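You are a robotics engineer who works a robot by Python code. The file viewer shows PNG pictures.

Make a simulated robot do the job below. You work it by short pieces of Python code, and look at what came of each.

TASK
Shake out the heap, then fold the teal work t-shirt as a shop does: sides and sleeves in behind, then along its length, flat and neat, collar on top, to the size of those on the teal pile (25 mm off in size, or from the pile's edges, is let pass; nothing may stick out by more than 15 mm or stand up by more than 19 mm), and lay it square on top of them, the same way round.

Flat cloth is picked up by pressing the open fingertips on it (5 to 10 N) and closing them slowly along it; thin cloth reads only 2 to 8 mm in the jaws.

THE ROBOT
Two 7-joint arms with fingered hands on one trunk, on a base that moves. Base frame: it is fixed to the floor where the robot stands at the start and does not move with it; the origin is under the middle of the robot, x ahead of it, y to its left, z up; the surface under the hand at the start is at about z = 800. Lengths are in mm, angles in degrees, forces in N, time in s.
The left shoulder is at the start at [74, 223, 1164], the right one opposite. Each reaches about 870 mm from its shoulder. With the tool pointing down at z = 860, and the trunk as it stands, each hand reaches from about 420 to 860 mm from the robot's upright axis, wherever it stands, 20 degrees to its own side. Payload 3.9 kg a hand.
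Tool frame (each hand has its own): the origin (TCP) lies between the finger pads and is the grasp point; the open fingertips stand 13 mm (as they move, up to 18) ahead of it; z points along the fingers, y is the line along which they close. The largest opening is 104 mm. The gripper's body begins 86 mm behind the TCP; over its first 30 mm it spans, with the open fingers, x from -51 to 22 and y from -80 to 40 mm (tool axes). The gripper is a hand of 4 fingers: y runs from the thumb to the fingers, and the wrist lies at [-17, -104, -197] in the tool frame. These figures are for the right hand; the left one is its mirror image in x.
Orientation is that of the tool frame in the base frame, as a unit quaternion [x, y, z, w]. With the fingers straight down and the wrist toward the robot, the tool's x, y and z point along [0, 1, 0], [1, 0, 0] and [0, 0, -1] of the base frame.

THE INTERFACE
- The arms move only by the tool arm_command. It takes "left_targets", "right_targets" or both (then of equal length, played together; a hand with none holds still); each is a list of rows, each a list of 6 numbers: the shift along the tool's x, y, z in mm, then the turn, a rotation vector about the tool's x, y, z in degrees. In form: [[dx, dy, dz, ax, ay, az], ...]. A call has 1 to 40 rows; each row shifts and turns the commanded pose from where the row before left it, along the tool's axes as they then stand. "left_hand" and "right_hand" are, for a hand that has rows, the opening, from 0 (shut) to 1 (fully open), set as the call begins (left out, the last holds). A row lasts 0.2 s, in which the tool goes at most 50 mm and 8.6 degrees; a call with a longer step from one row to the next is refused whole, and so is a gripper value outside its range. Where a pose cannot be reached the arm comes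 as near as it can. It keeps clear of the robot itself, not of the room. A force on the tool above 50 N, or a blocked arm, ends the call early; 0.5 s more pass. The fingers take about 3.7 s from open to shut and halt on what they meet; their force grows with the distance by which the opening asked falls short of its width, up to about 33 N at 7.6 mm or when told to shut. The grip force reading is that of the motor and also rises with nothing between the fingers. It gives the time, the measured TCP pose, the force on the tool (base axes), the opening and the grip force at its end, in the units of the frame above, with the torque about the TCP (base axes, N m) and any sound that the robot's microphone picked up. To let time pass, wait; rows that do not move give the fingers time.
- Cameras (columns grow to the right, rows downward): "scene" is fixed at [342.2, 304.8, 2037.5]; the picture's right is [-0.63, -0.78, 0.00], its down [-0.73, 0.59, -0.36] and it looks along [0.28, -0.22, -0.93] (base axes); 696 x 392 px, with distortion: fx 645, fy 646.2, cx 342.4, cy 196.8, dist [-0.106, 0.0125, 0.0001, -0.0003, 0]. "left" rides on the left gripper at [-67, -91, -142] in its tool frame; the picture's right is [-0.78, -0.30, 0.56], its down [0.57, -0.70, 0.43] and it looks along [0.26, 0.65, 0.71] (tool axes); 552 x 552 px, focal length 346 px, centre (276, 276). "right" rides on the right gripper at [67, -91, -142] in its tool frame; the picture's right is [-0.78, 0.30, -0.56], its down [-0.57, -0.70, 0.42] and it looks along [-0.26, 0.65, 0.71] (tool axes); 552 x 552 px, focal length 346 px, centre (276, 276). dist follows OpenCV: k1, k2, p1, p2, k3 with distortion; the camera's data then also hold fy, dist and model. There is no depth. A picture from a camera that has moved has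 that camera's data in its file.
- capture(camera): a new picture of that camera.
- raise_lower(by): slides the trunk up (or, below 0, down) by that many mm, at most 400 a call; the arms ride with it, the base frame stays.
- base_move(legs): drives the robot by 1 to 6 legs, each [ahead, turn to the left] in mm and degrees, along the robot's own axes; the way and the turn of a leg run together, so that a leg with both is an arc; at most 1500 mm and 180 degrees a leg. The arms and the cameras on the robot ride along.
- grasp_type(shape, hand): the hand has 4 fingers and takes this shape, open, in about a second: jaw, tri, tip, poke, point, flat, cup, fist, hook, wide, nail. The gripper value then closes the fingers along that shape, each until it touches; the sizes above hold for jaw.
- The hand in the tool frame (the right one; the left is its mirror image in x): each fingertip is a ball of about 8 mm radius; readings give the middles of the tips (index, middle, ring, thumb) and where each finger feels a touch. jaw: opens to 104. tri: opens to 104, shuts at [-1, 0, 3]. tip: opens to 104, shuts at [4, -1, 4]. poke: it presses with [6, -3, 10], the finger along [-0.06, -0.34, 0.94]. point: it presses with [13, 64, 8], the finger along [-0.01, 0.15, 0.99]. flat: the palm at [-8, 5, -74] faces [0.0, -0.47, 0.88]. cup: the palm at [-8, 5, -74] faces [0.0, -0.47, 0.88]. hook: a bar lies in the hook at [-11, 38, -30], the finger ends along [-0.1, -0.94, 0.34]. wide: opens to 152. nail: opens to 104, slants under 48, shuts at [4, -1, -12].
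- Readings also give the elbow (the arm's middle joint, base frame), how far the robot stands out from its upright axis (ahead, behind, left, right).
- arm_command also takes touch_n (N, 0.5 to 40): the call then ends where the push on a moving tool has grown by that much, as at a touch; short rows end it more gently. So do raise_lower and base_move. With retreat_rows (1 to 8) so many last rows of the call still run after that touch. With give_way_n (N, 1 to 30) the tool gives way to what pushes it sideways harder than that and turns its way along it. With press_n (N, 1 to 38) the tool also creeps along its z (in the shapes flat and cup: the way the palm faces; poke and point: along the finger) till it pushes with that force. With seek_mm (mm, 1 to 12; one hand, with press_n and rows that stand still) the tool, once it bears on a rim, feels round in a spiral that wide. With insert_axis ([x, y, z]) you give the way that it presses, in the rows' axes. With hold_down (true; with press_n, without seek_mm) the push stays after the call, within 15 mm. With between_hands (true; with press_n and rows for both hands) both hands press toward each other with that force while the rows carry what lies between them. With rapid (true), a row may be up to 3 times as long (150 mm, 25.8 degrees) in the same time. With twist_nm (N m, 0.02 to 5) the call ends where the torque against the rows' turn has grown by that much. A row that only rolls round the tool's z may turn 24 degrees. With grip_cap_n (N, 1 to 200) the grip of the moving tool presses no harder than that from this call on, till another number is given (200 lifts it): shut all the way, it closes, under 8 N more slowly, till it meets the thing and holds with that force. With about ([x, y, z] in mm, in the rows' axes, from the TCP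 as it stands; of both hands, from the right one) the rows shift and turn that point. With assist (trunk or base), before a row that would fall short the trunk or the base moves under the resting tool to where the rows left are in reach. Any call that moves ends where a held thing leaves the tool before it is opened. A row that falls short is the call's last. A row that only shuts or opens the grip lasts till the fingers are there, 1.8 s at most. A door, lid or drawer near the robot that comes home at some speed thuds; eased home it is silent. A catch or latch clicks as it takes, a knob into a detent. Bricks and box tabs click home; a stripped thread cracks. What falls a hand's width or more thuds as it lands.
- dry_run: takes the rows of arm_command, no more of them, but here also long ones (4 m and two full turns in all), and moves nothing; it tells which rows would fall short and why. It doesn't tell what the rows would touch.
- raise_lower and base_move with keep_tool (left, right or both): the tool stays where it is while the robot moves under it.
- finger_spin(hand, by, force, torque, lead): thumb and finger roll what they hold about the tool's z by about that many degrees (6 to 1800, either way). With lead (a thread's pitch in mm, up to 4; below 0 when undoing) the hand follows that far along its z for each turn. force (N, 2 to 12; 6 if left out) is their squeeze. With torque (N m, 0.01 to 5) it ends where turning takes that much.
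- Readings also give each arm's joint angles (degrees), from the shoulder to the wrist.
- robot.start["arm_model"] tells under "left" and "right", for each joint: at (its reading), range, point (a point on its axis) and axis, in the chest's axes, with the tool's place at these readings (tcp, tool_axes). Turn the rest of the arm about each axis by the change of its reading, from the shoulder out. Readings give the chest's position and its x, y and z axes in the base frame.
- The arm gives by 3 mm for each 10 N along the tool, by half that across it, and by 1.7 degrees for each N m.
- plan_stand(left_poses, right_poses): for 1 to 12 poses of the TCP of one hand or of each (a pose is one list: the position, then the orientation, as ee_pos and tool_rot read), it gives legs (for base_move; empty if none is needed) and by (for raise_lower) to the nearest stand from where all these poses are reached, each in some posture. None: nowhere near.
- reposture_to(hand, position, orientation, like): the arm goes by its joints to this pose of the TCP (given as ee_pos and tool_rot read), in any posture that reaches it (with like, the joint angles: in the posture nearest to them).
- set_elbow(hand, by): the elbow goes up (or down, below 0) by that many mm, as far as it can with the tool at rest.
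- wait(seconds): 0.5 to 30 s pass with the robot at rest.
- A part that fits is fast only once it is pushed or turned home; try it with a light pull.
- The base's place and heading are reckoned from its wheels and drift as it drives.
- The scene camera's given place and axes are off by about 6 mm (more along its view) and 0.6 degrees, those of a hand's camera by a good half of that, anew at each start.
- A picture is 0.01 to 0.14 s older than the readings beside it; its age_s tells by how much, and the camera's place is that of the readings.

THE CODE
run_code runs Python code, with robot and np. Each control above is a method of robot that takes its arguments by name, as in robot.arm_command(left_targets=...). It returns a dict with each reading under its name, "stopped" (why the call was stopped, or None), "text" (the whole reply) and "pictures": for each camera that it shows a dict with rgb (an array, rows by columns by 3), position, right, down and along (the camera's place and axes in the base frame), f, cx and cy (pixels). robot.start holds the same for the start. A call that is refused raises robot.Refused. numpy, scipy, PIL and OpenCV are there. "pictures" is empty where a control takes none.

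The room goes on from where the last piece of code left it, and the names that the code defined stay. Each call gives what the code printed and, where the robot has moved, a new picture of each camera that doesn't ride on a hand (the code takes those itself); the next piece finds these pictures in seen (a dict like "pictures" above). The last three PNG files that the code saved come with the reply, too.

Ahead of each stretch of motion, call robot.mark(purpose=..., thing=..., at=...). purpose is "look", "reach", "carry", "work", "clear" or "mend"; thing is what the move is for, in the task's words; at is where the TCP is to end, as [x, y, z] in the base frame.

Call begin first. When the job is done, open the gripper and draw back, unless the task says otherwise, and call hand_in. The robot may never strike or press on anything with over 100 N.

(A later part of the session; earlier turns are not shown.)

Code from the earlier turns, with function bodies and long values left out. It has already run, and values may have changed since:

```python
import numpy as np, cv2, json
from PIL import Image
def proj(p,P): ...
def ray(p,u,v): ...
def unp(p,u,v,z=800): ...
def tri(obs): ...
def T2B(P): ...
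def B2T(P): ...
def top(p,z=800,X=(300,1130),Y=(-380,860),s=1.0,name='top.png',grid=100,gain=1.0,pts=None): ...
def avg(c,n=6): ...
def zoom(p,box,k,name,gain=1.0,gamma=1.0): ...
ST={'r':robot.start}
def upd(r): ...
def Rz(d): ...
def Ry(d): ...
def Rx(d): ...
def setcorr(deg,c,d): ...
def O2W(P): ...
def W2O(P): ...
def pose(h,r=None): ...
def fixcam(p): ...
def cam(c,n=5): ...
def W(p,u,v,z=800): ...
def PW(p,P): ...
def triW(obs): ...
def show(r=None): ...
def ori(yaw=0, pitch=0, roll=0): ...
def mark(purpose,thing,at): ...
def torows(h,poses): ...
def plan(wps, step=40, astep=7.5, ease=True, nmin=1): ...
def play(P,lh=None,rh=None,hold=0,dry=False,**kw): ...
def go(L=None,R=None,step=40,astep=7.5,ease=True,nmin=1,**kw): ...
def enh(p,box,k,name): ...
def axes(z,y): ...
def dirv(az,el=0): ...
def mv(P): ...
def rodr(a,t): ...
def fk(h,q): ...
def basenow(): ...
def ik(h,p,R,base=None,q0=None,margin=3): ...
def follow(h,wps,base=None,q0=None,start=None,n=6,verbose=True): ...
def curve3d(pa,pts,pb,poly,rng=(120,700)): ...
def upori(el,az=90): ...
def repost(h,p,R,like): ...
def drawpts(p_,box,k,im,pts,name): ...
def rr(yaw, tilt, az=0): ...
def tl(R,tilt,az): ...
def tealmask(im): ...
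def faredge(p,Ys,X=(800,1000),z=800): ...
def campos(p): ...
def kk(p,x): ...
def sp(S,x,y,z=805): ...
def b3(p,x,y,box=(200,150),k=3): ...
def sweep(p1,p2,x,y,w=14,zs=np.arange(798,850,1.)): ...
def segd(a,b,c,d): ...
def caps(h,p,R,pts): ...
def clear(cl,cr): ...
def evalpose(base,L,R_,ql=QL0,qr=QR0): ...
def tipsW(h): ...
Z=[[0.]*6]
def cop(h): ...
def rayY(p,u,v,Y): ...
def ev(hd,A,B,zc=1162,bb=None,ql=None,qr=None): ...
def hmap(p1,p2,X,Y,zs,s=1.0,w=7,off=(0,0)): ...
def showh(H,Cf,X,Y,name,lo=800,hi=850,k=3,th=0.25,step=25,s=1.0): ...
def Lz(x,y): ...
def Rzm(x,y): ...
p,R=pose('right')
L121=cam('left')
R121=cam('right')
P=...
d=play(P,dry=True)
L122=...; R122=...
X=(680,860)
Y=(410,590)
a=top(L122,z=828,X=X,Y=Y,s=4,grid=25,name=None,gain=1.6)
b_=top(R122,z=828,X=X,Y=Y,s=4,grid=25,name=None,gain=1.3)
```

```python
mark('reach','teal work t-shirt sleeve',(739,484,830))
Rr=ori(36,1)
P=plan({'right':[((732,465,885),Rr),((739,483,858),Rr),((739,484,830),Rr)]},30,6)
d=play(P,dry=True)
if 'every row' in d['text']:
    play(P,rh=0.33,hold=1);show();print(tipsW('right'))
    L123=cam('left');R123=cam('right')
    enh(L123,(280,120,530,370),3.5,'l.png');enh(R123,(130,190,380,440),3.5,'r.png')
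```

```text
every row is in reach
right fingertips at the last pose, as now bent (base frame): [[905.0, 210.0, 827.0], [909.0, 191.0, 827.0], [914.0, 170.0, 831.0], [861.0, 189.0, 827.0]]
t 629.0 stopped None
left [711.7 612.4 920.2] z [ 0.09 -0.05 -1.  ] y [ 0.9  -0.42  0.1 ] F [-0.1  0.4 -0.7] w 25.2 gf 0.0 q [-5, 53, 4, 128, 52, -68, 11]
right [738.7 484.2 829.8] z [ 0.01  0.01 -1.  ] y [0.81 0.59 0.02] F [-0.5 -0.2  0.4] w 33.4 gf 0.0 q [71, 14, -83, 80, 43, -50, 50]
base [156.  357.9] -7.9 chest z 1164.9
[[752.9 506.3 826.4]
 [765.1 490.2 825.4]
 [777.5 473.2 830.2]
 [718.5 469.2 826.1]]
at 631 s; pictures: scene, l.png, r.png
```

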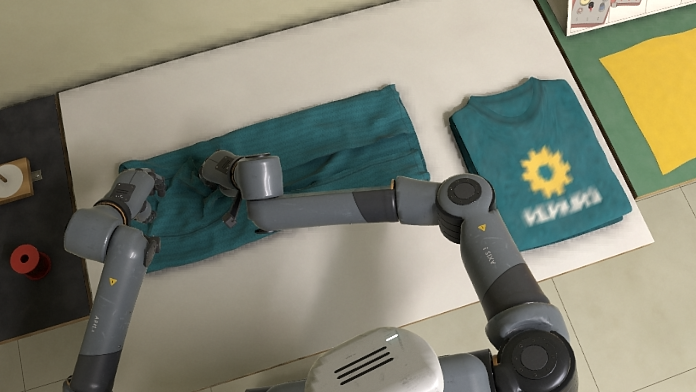

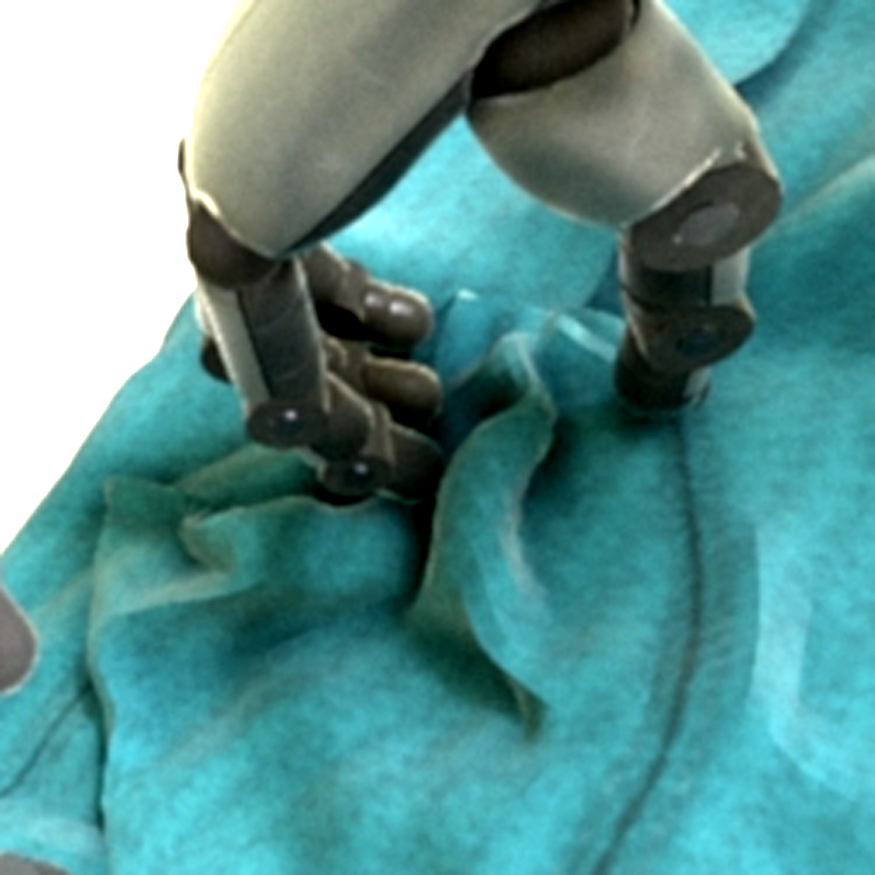

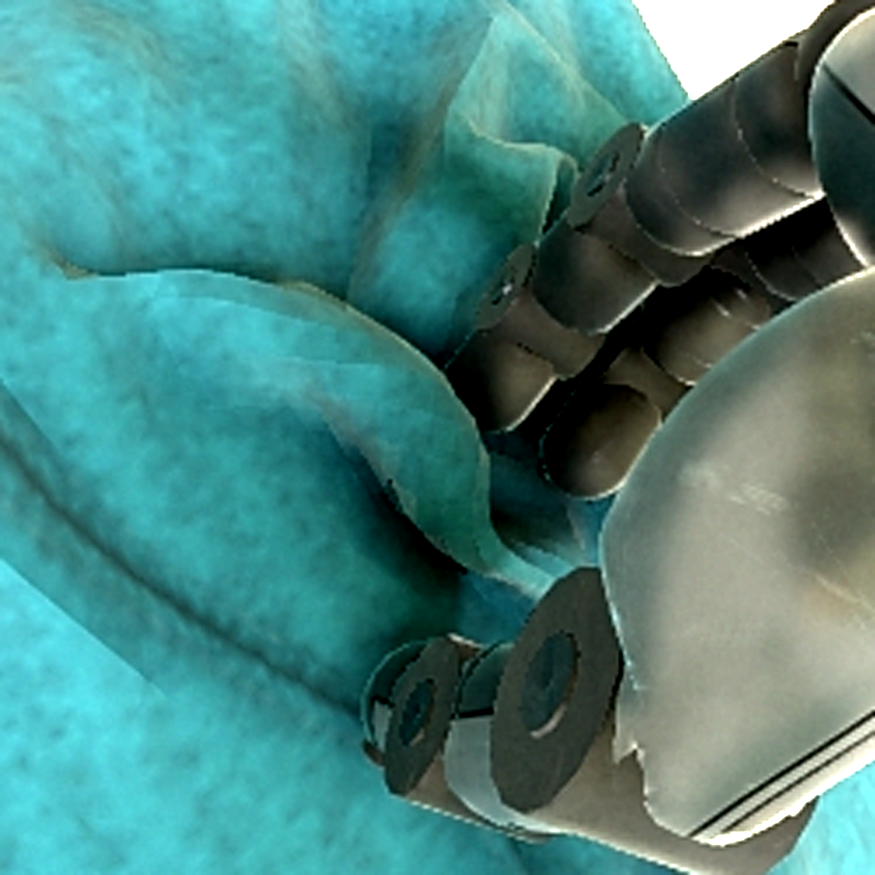

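```python
mark('work','teal work t-shirt sleeve',(756,450,834))
r=upd(robot.arm_command(right_targets=[[0,0.4,0,0,0,0]]*7+Z*2,right_hand=0));show();print(r['right_fingertips'])
go(R=[((754,458,836),None)],step=10,hold=1);show();print(ST['r']['right_fingertips'])
L124=cam('left');R124=cam('right')
enh(L124,(280,100,530,350),3.5,'l.png');enh(R124,(100,160,380,440),3.1,'r.png')
```

```text
t 635.3 stopped None
left [711.6 612.3 920.3] z [ 0.09 -0.05 -1.  ] y [ 0.9  -0.42  0.1 ] F [-0.1  0.3 -0.7] w 25.2 gf 0.0 q [-5, 53, 4, 128, 52, -68, 11]
right [741.6 485.9 830.4] z [ 0.01  0.01 -1.  ] y [0.81 0.59 0.02] F [-0.3 -0.3  0.5] w 0.0 gf 32.7 q [71, 13, -82, 79, 44, -49, 50]
base [156.  357.9] -7.9 chest z 1165.0
[[7.5, 1.9, 4.3], [-11.1, 4.2, 4.8], [-29.6, 0.5, 0.3], [-2.1, -8.0, 4.7]]
t 636.6 stopped None
left [711.6 612.3 920.3] z [ 0.09 -0.05 -1.  ] y [ 0.9  -0.42  0.1 ] F [ 0.1  0.4 -0.6] w 25.2 gf 0.1 q [-5, 53, 4, 128, 52, -68, 11]
right [753.9 457.8 835.9] z [ 0.01  0.01 -1.  ] y [0.81 0.59 0.02] F [-0.4  0.1  0.3] w 0.0 gf 33.1 q [71, 17, -81, 81, 46, -49, 47]
base [156.  357.9] -7.9 chest z 1165.0
[[7.5, 1.9, 4.3], [-11.1, 4.2, 4.8], [-29.6, 0.5, 0.3], [-2.1, -8.0, 4.7]]
at 637 s; pictures: scene, l.png, r.png
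```

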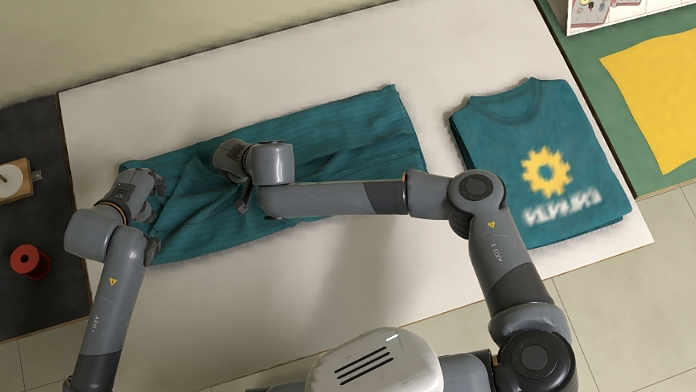

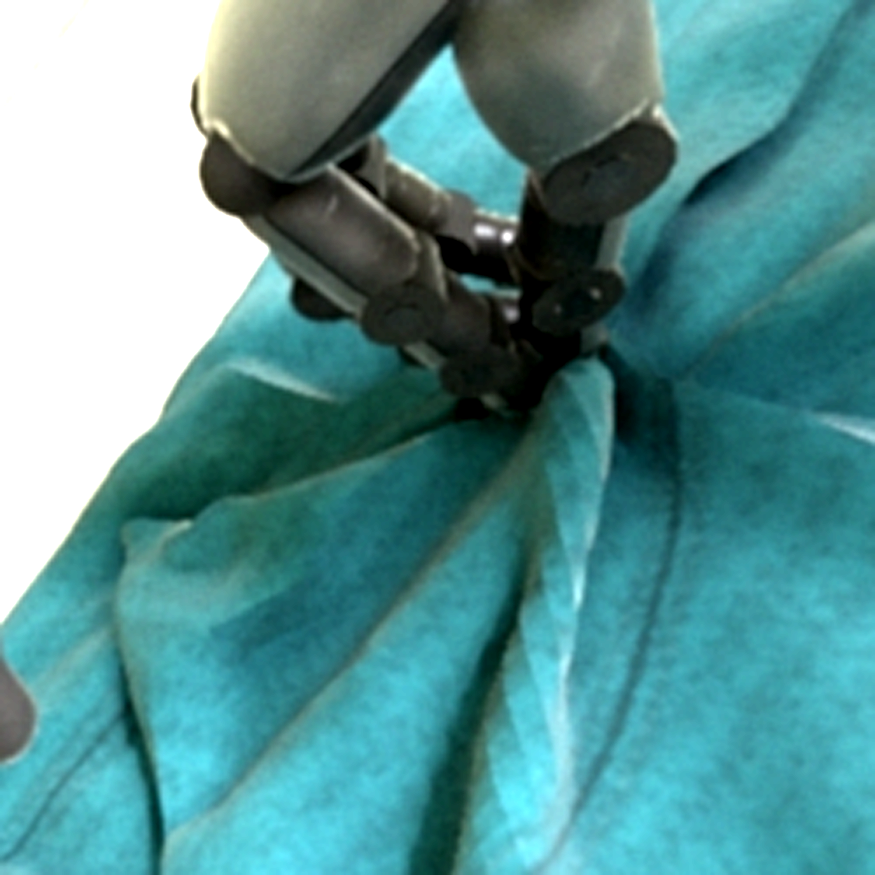

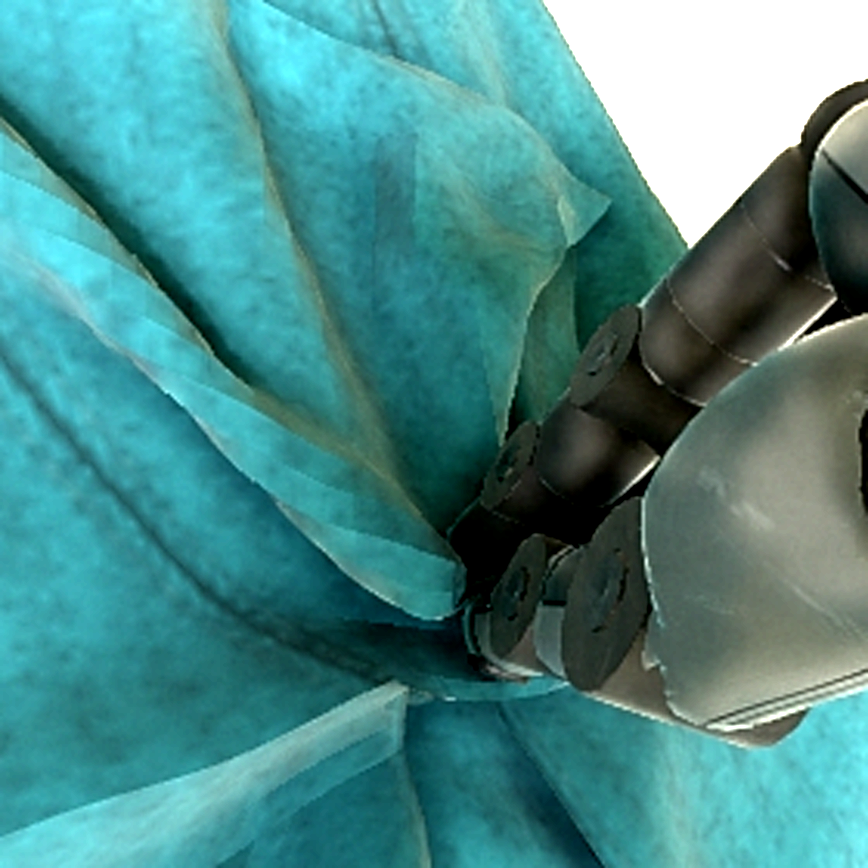

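```python
S=cam('scene')
top(S,z=812,X=(570,920),Y=(250,760),s=2.2,gain=1.8,name='top.png',grid=50)
enh(L124,(0,0,552,552),1.6,'l.png');enh(R124,(0,0,552,552),1.6,'r.png')
```

```text
at 637 s; pictures: top.png, l.png, r.png
```

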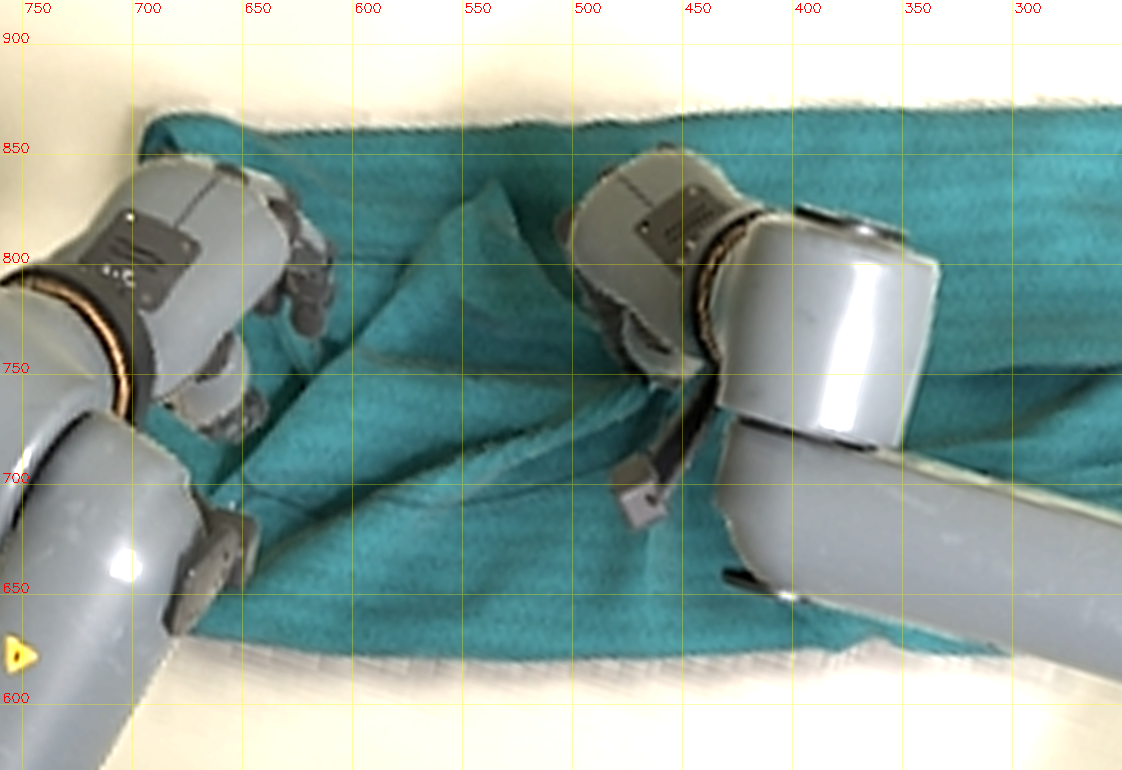

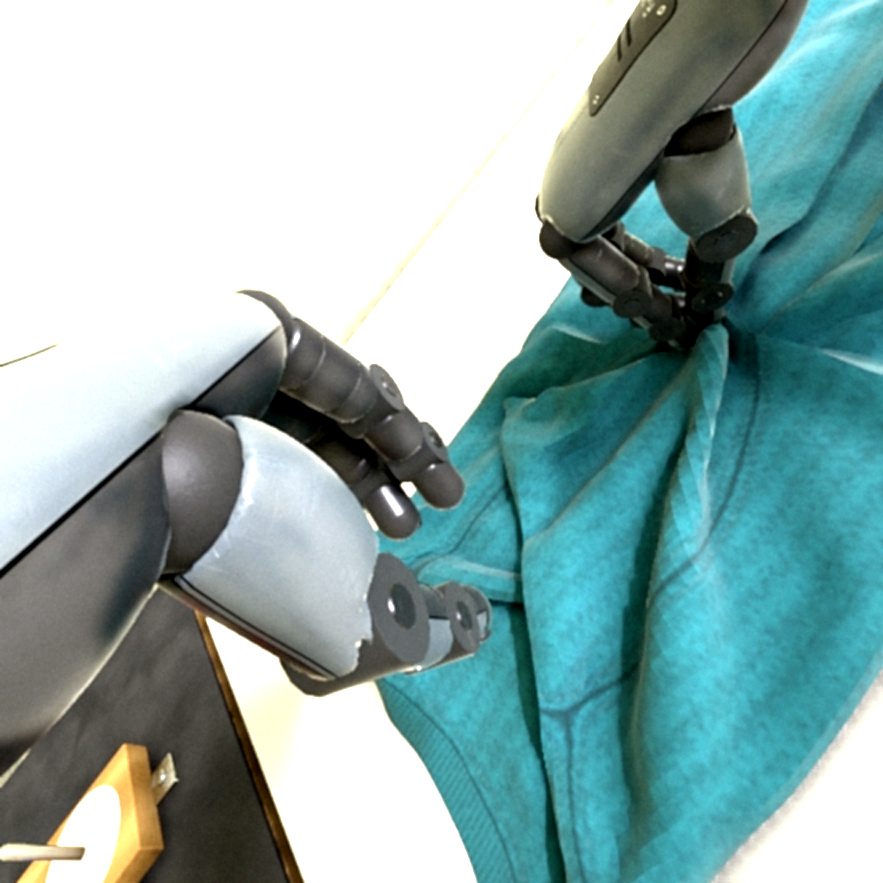

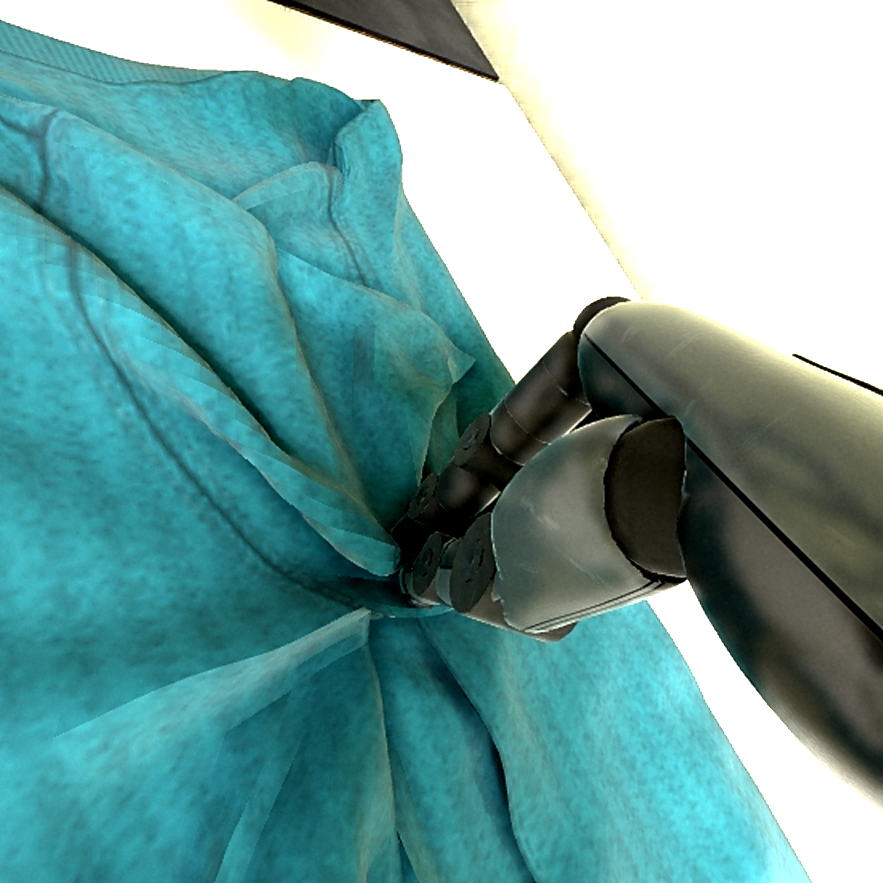

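```python
mark('clear','teal work t-shirt sleeve',(700,385,922))
go(R=[((738,459,826),None)],step=9)
r=upd(robot.arm_command(right_targets=Z*8,right_hand=0.44));show()
go(R=[((737,457,860),None),((700,385,922),ori(40,6))],step=30,hold=1);show()
L125=cam('left');R125=cam('right');S=cam('scene')
X=(590,900);Y=(370,700)
H,Cf=hmap(L125,R125,X,Y,np.arange(796,866,1.5),w=6)
showh(H,Cf,X,Y,'h.png',hi=860,step=20)
enh(L125,(0,0,552,552),1.6,'l.png')
enh(R125,(0,0,552,552),1.6,'r.png')
```

```text
t 641.2 stopped None
left [711.6 612.3 920.3] z [ 0.09 -0.05 -1.  ] y [ 0.9  -0.42  0.1 ] F [-0.   0.3 -0.7] w 25.2 gf 0.1 q [-5, 53, 4, 128, 52, -68, 11]
right [738.1 459.3 825.2] z [ 0.01  0.01 -1.  ] y [0.81 0.59 0.02] F [-0.1 -0.4  0.5] w 45.1 gf 0.1 q [69, 18, -82, 84, 42, -49, 50]
base [156.  357.9] -7.9 chest z 1165.0
t 642.9 stopped None
left [711.8 612.4 920.1] z [ 0.09 -0.05 -1.  ] y [ 0.9  -0.42  0.1 ] F [ 0.   0.4 -0.5] w 25.2 gf 0.1 q [-5, 54, 4, 128, 52, -68, 11]
right [699.5 384.8 921.9] z [ 0.08  0.07 -0.99] y [0.77 0.63 0.11] F [-0.5 -0.3  0.4] w 45.1 gf 0.1 q [68, 41, -76, 112, 44, -52, 49]
base [156.  357.9] -7.9 chest z 1164.2
at 643 s; pictures: scene, h.png, l.png, r.png
```

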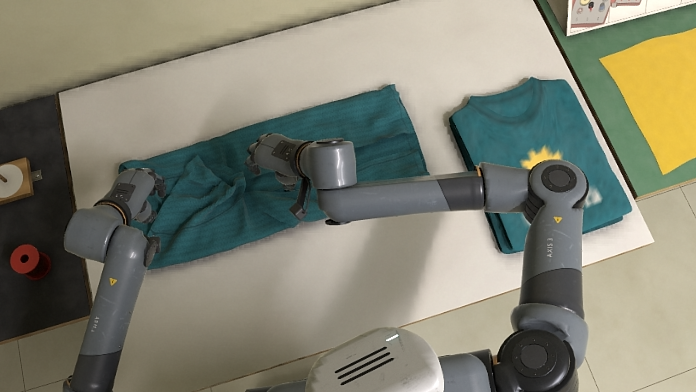

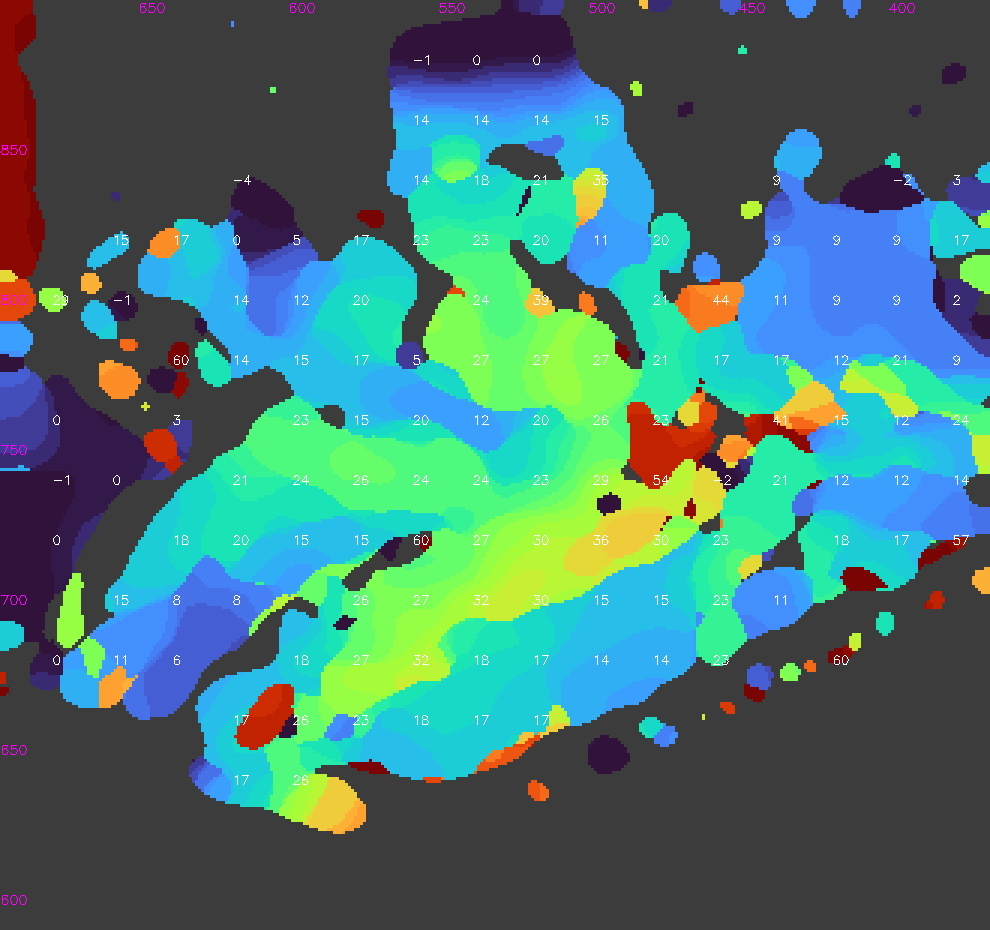

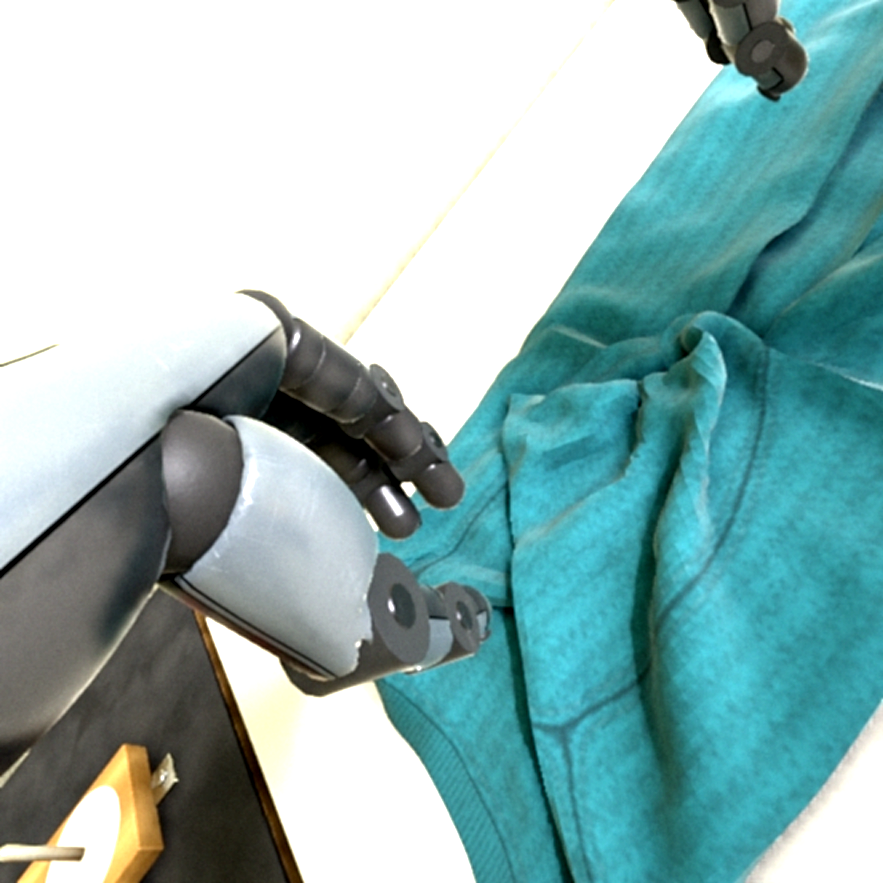

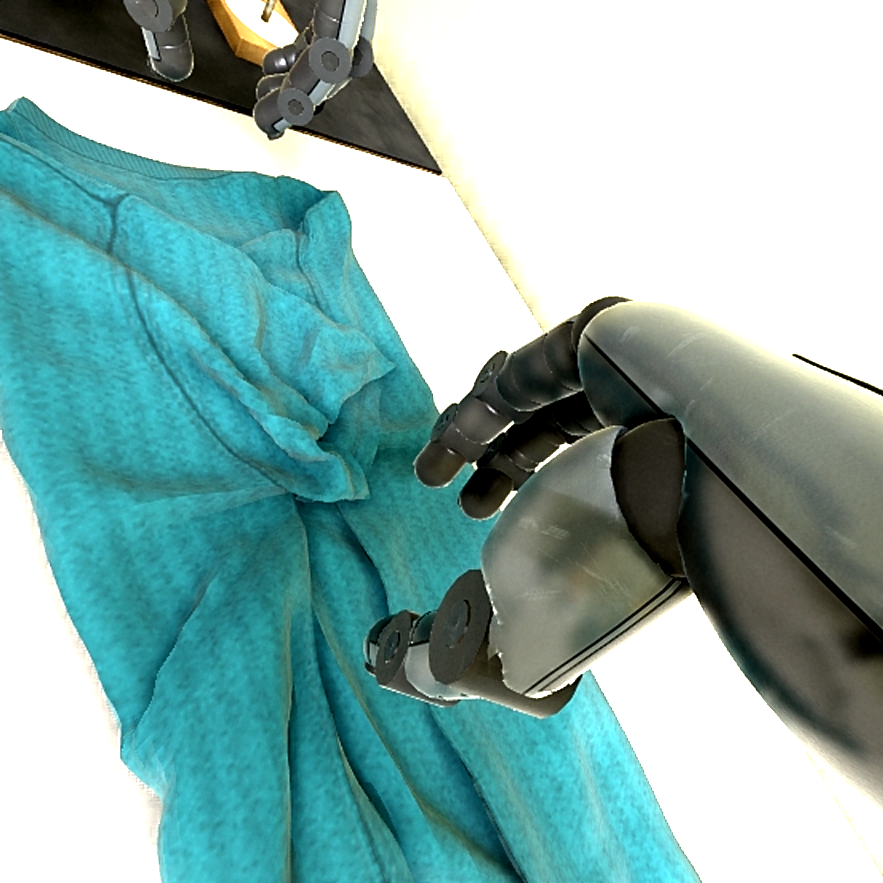

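```python
top(S,z=804,X=(560,930),Y=(-50,780),s=1.6,gain=1.8,name='top.png',grid=50)
print(basenow())
```

```text
(np.float64(155.975093462492), np.float64(357.9271192730262), np.float64(-7.9), 1164.2)
at 643 s; pictures: top.png
```

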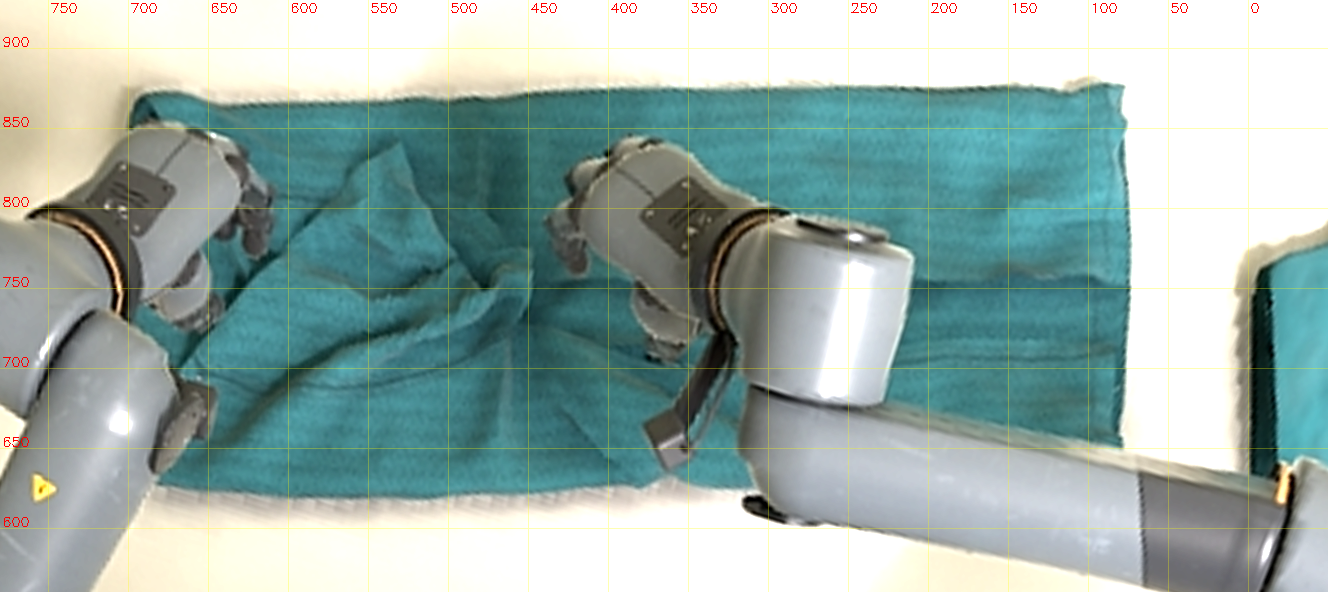

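```python
mark('reach','teal work t-shirt hem',(845,115,812))
r=upd(robot.base_move(legs=[[0,-14]]));r=upd(robot.wait(seconds=0.5));show()
RL=tl(ori(-68,-3),10,22);RR=ori(64,2)
P=plan({'left':[((820,260,915),tl(ori(-52,0),6,22)),((843,150,880),RL)],'right':[((672,170,905),ori(50,3)),((662,135,880),RR)]},42,7.5)
d=play(P,dry=True)
```

```text
t 645.1 stopped None
left [755.7 476.  920.5] z [ 0.07 -0.06 -1.  ] y [ 0.78 -0.62  0.1 ] F [ 0.3  0.4 -0.8] w 25.2 gf 0.0 q [-5, 54, 4, 128, 52, -68, 11]
right [690.7 258.  921.7] z [ 0.1   0.05 -0.99] y [0.89 0.44 0.11] F [-0.3 -0.3  0.5] w 45.1 gf 0.1 q [68, 41, -76, 112, 44, -52, 49]
base [155.1 356.8] -21.4 chest z 1164.3
every row is in reach
left fingertips at the last pose, as now bent (base frame): [[855.0, -174.0, 874.0], [875.0, -174.0, 877.0], [894.0, -174.0, 885.0], [862.0, -131.0, 878.0]]
right fingertips at the last pose, as now bent (base frame): [[704.0, -75.0, 877.0], [718.0, -90.0, 878.0], [732.0, -105.0, 882.0], [665.0, -125.0, 876.0]]
at 645 s; pictures: scene
```

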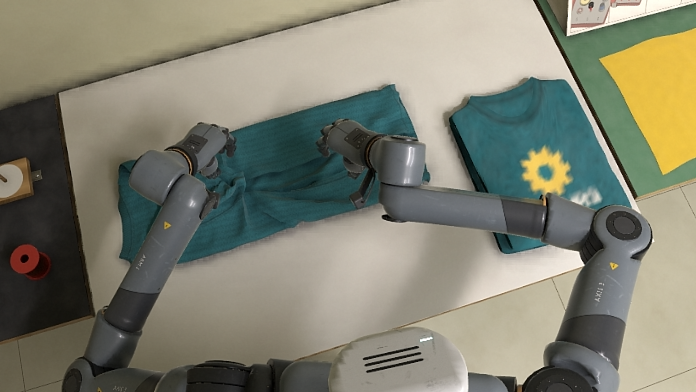

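```python
play(P,lh=0.44,rh=0.44,hold=1);show()
L126=cam('left');R126=cam('right');S=cam('scene')
X=(580,920);Y=(0,260)
tp=list(tipsW('left'))+list(tipsW('right'))
a=top(L126,z=804,X=X,Y=Y,s=2.2,grid=25,name=None,gain=1.3,pts=tp)
b_=top(R126,z=804,X=X,Y=Y,s=2.2,grid=25,name=None,gain=1.3,pts=tp)
Image.fromarray(np.hstack([a,b_])).save('top.png')
top(S,z=806,X=(560,930),Y=(-50,780),s=1.6,gain=1.8,name='top2.png',grid=50)
print(np.array(tp).round())
```

```text
t 647.6 stopped None
left [843.  151.3 880.2] z [ 0.14  0.11 -0.98] y [ 0.38 -0.92 -0.05] F [ 0.2  0.5 -0.6] w 44.1 gf 0.0 q [54, 25, -42, 74, 47, -65, -5]
right [661.9 136.4 880.4] z [ 0.02  0.03 -1.  ] y [0.44 0.9  0.03] F [-0.4  0.1  0.5] w 45.1 gf 0.1 q [68, 54, -72, 102, 102, -48, -33]
base [155.1 356.8] -21.4 chest z 1164.3
[[847. 122. 873.]
 [866. 127. 877.]
 [883. 136. 884.]
 [830. 181. 879.]
 [667. 169. 876.]
 [685. 161. 878.]
 [705. 151. 882.]
 [648. 108. 876.]]
at 648 s; pictures: scene, top.png, top2.png
```

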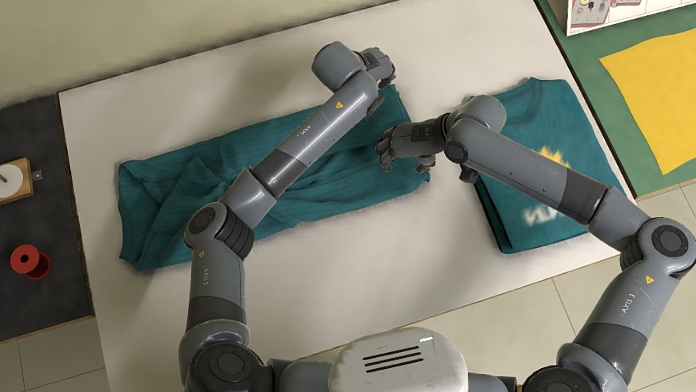

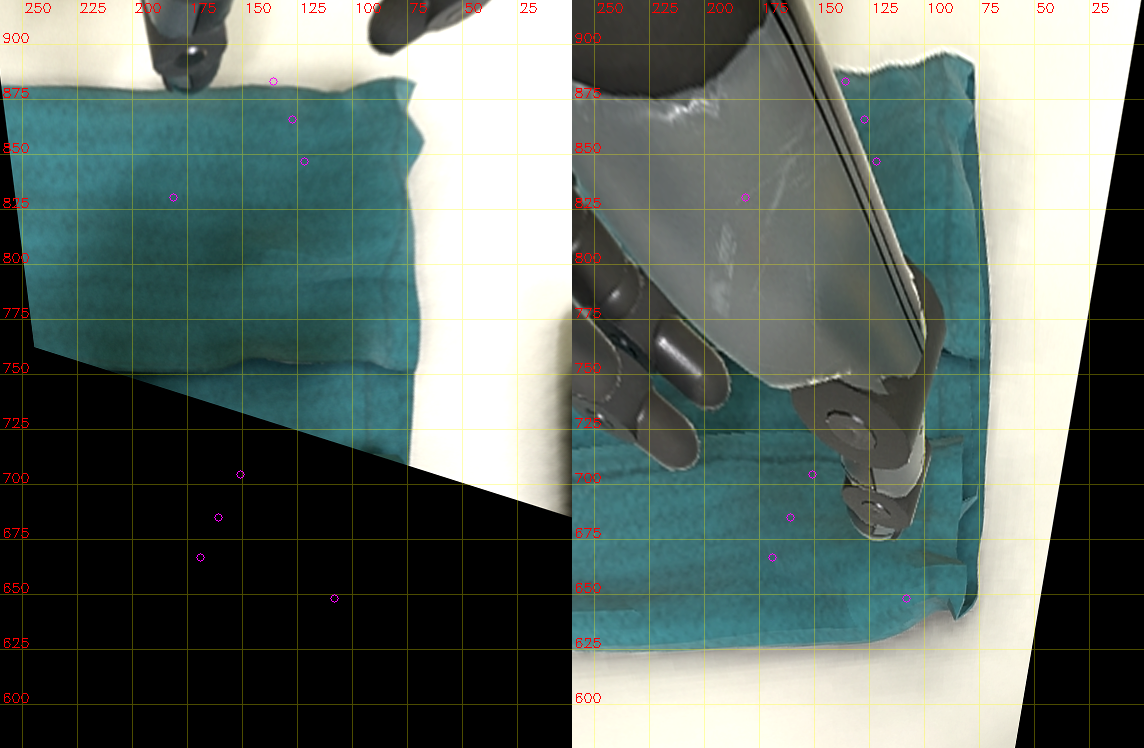

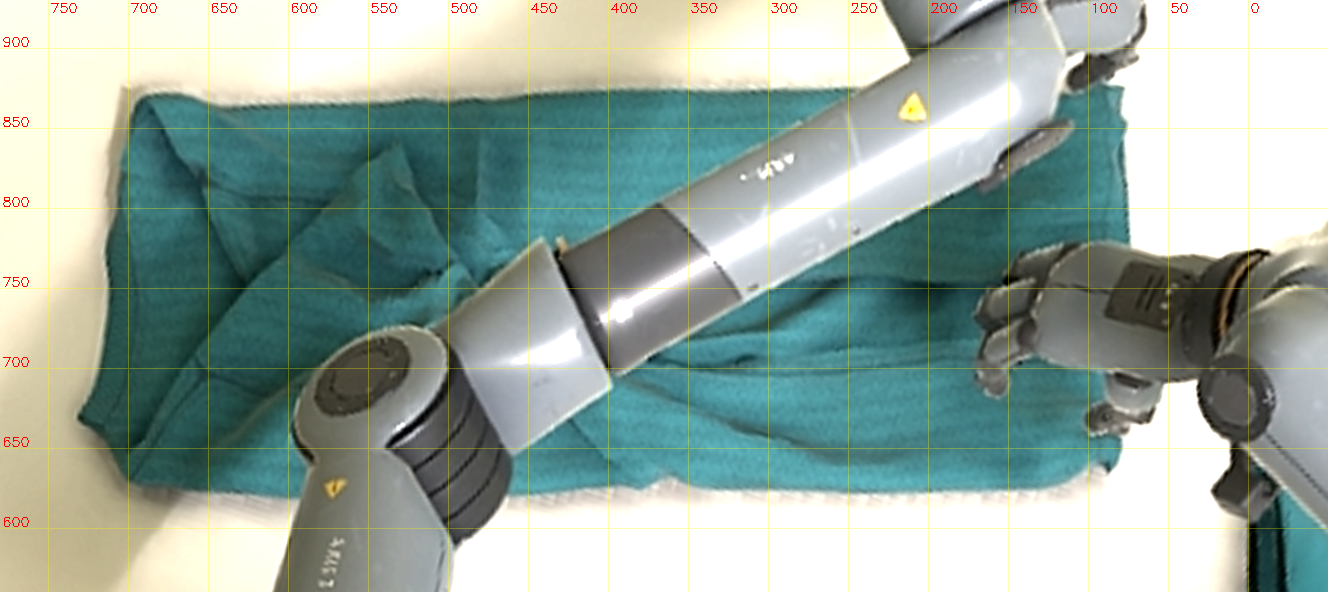

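```python
mark('reach','teal work t-shirt hem',(849,110,811))
P=plan({'left':[((848,114,845),RL),((849,110,819),RL)],'right':[((663,113,845),RR),((663,111,821),RR)]},25,7)
d=play(P,dry=True)
if 'every row' in d['text']:
    play(P,hold=2);show()
    r=ST['r'];T0={h:(B2T(r[h+'_wrist_force']),B2T(r[h+'_wrist_torque'])) for h in('left','right')}
    r=upd(robot.arm_command(left_targets=Z*7,right_targets=Z*7,press_n=7));show()
    cop('left');cop('right');print(tipsW('left').round(),tipsW('right').round())
    L127=cam('left');R127=cam('right')
    Image.fromarray(np.hstack([enh(L127,(130,200,400,470),2.6,'l.png'),enh(R127,(150,200,420,470),2.6,'l.png')])).save('l.png')
```

```text
every row is in reach
left fingertips at the last pose, as now bent (base frame): [[846.0, -224.0, 812.0], [866.0, -225.0, 816.0], [886.0, -224.0, 823.0], [853.0, -162.0, 818.0]]
right fingertips at the last pose, as now bent (base frame): [[696.0, -99.0, 818.0], [710.0, -114.0, 818.0], [724.0, -130.0, 822.0], [657.0, -149.0, 817.0]]
t 649.1 stopped None
left [848.4 109.3 819.3] z [ 0.14  0.11 -0.98] y [ 0.38 -0.92 -0.05] F [ 0.1  0.  -0.4] w 44.1 gf 0.0 q [58, 15, -46, 55, 46, -55, -8]
right [663.  110.2 820.4] z [ 0.02  0.03 -1.  ] y [0.44 0.9  0.04] F [-0.3 -0.2  0.6] w 45.1 gf 0.1 q [62, 51, -72, 95, 102, -46, -41]
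base [155.1 356.8] -21.4 chest z 1164.3
t 650.9 stopped None
left [850.1 109.4 812.9] z [ 0.15  0.1  -0.98] y [ 0.38 -0.92 -0.04] F [-1.   0.6  6.1] w 45.6 gf 0.1 q [58, 15, -46, 54, 46, -53, -9]
right [662.8 110.4 812.9] z [ 0.02  0.03 -1.  ] y [0.44 0.9  0.04] F [ 0.2 -0.6  6.6] w 45.1 gf 0.0 q [62, 50, -72, 94, 102, -46, -42]
base [155.1 356.8] -21.5 chest z 1164.4
left F [-1.1  0.5  6.5] T [-206.    5.  -40.] cop tool [-12.  29.  -3.]
right F [ 0.6 -0.3  6. ] T [-13.   6. -10.] cop tool [-0. -2. -0.]
[[853.  79. 806.]
 [873.  85. 810.]
 [890.  94. 817.]
 [838. 139. 811.]] [[666. 142. 810.]
 [685. 132. 810.]
 [706. 125. 815.]
 [649.  82. 808.]]
at 652 s; pictures: scene, l.png
```

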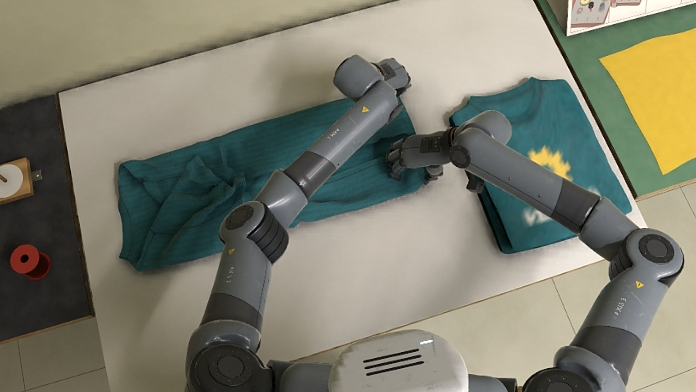

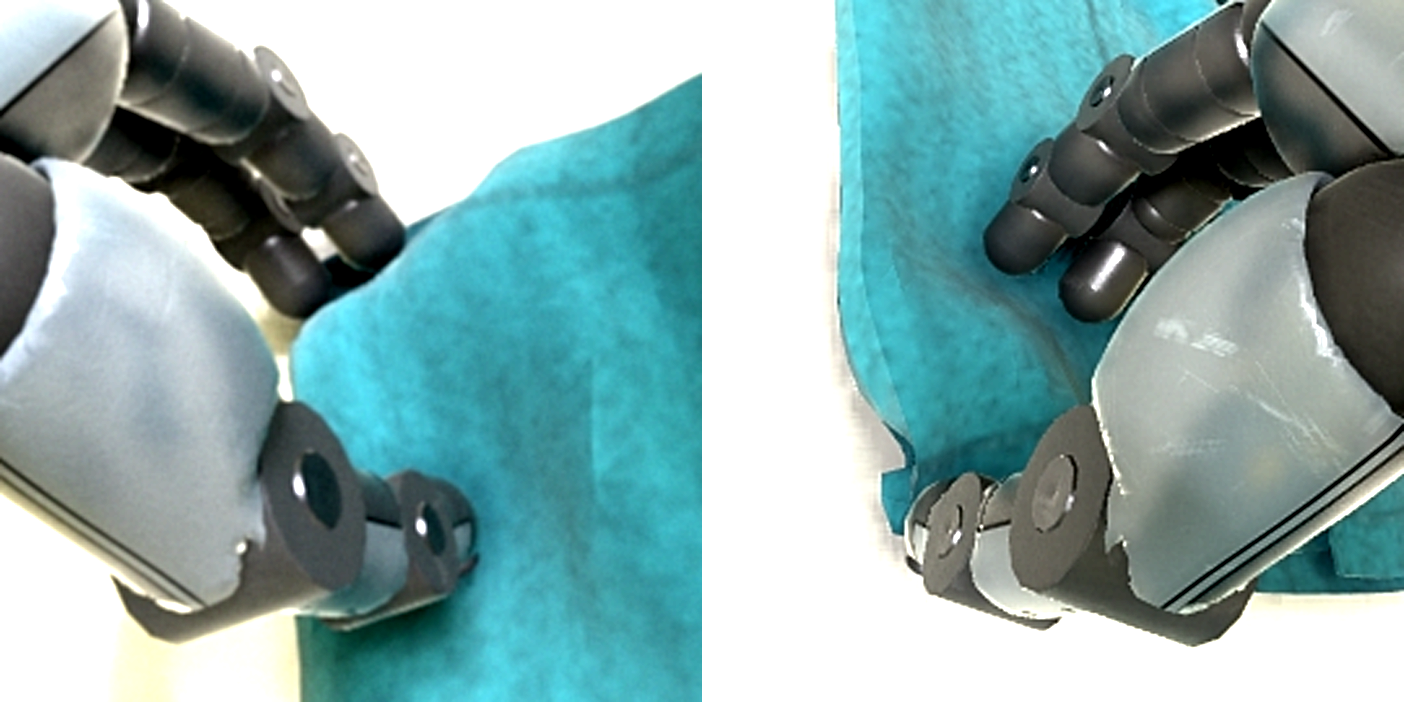

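```python
mark('work','teal work t-shirt hem',(846,117,812))
r=upd(robot.arm_command(left_targets=[[0,-1,0,0.35,0,0]]*8+Z*4,right_targets=[[0,1,0,-0.3,0,0]]*8+Z*4,left_hand=0,right_hand=0,press_n=7));show()
print(r['left_fingertips'],r['right_fingertips'])
pl,Rl=pose('left');pr,Rr=pose('right')
go(L=[(pl+[0,-6,30],None)],R=[(pr+[0,-6,30],None)],step=15,hold=1);show()
print(ST['r']['left_fingertips'],ST['r']['right_fingertips'])
L128=cam('left');R128=cam('right')
Image.fromarray(np.hstack([enh(L128,(100,150,500,550),1.75,'l.png'),enh(R128,(50,150,450,550),1.75,'l.png')])).save('l.png')
```

```text
t 654.5 stopped None
left [847.1 116.5 812.6] z [ 0.13  0.15 -0.98] y [ 0.39 -0.92 -0.09] F [ 0.7 -0.1  7.5] w 0.0 gf 32.9 q [58, 15, -47, 54, 45, -56, -8]
right [666.2 117.6 813.5] z [ 0.04  0.07 -1.  ] y [0.44 0.9  0.08] F [-0.5 -0.7  6.6] w 0.0 gf 32.8 q [61, 50, -71, 94, 103, -45, -43]
base [155.1 356.8] -21.4 chest z 1164.4
[[-6.9, 6.2, 4.5], [10.4, 7.2, 5.3], [29.8, -0.1, -0.6], [2.4, -11.9, 2.1]] [[7.2, 2.9, 3.2], [-11.1, 4.1, 3.4], [-29.6, 1.2, 0.9], [-1.7, -14.0, 2.7]]
t 656.4 stopped None
left [847.9 111.8 837.1] z [ 0.13  0.16 -0.98] y [ 0.39 -0.91 -0.1 ] F [ 0.1  0.  -0.9] w 0.0 gf 32.5 q [60, 16, -46, 56, 46, -60, -7]
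right [666.4 111.9 839.8] z [ 0.03  0.07 -1.  ] y [0.44 0.9  0.08] F [-0.5 -0.2  0.2] w 0.0 gf 32.7 q [62, 52, -69, 96, 104, -47, -42]
base [155.1 356.8] -21.4 chest z 1164.4
[[-6.9, 6.2, 4.5], [10.4, 7.2, 5.3], [29.8, -0.1, -0.6], [2.4, -11.9, 2.1]] [[7.2, 2.9, 3.2], [-11.2, 5.5, 4.2], [-30.2, 2.0, 1.1], [-1.7, -14.0, 2.7]]
at 657 s; pictures: scene, l.png
```

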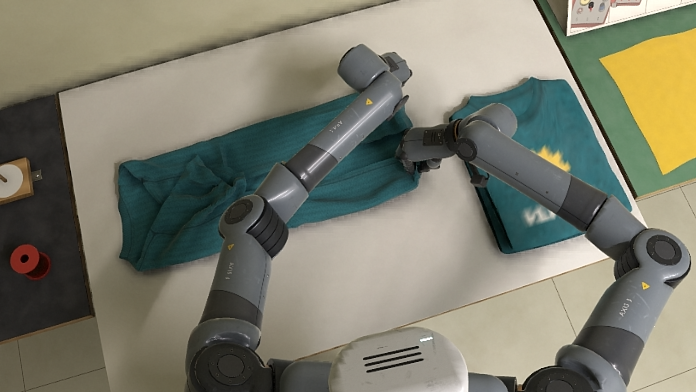

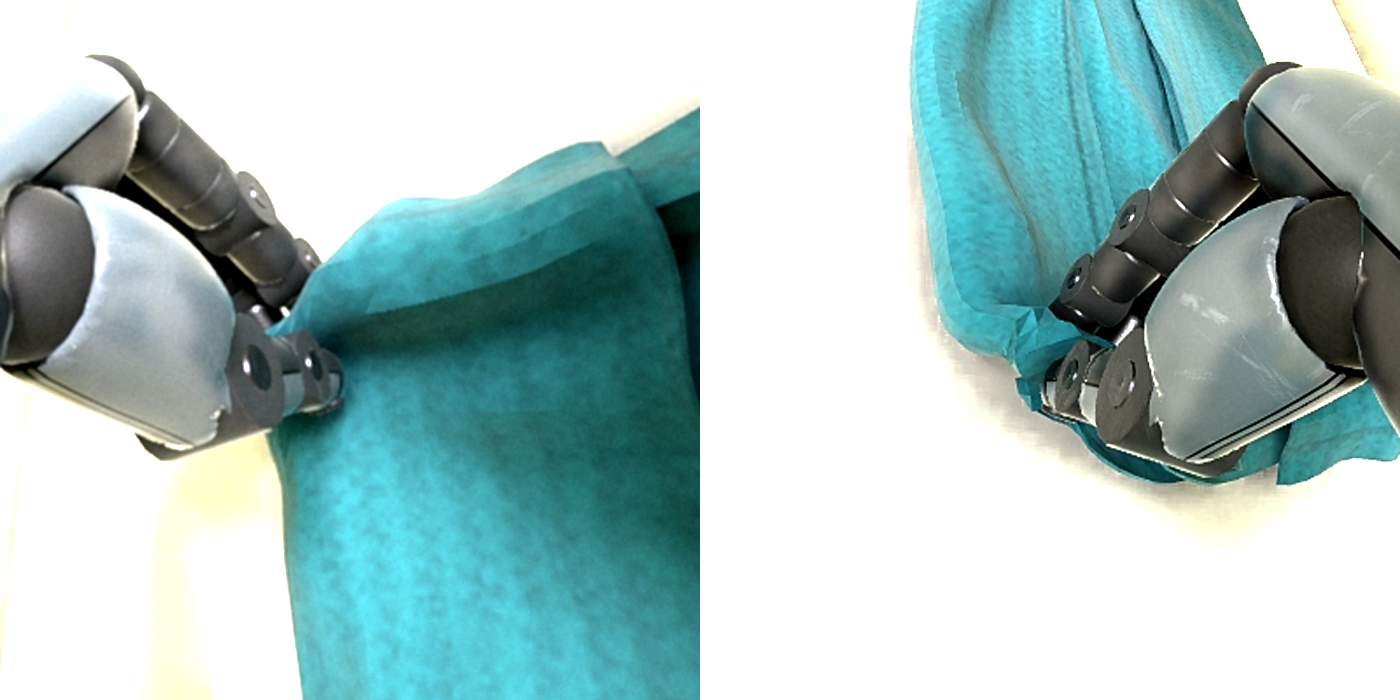

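```python
mark('work','teal work t-shirt',(848,-40,1010))
RL2=tl(ori(-65,30),15,25);RR2=ori(62,10)
P=plan({'left':[((849,60,910),tl(ori(-67,12),12,22)),((848,-40,1010),RL2)],'right':[((663,60,912),ori(63,6)),((662,-40,1012),RR2)]},26,6)
d=play(P,dry=True)
if 'every row' in d['text']:
    play(P,hold=1);show();print(ST['r']['left_fingertips'],ST['r']['right_fingertips'])
    L129=cam('left');R129=cam('right');S=cam('scene')
    Image.fromarray(np.hstack([enh(L129,(0,0,552,552),1.3,'l.png'),enh(R129,(0,0,552,552),1.3,'l.png')])).save('l.png')
    top(S,z=808,X=(560,930),Y=(-150,680),s=1.6,gain=1.8,name='top2.png',grid=50)
```

```text
every row is in reach
left fingertips at the last pose, as now bent (base frame): [[794.0, -341.0, 1008.0], [811.0, -341.0, 1012.0], [828.0, -331.0, 1018.0], [804.0, -324.0, 1002.0]]
right fingertips at the last pose, as now bent (base frame): [[623.0, -261.0, 1008.0], [637.0, -273.0, 1008.0], [647.0, -290.0, 1011.0], [616.0, -278.0, 1006.0]]
t 659.2 stopped None
left [ 848.1  -38.7 1010.6] z [ 0.41 -0.36 -0.84] y [ 0.25 -0.84  0.49] F [-0.1  0.5 -0.7] w 0.0 gf 32.8 q [65, 9, -40, 59, 34, -35, 0]
right [ 662.8  -40.2 1011.4] z [ 0.08  0.15 -0.98] y [0.46 0.87 0.17] F [ 0.1 -0.4  0.4] w 0.0 gf 32.7 q [67, 66, -53, 84, 126, -70, -56]
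base [155.1 356.8] -21.5 chest z 1163.6
[[-7.2, 6.9, 4.6], [11.5, 8.4, 5.7], [29.8, -0.1, -0.6], [2.5, -11.4, 3.7]] [[7.2, 2.9, 3.2], [-11.2, 5.5, 4.2], [-30.2, 2.0, 1.1], [-1.8, -14.5, 2.4]]
at 661 s; pictures: scene, l.png, top2.png
```

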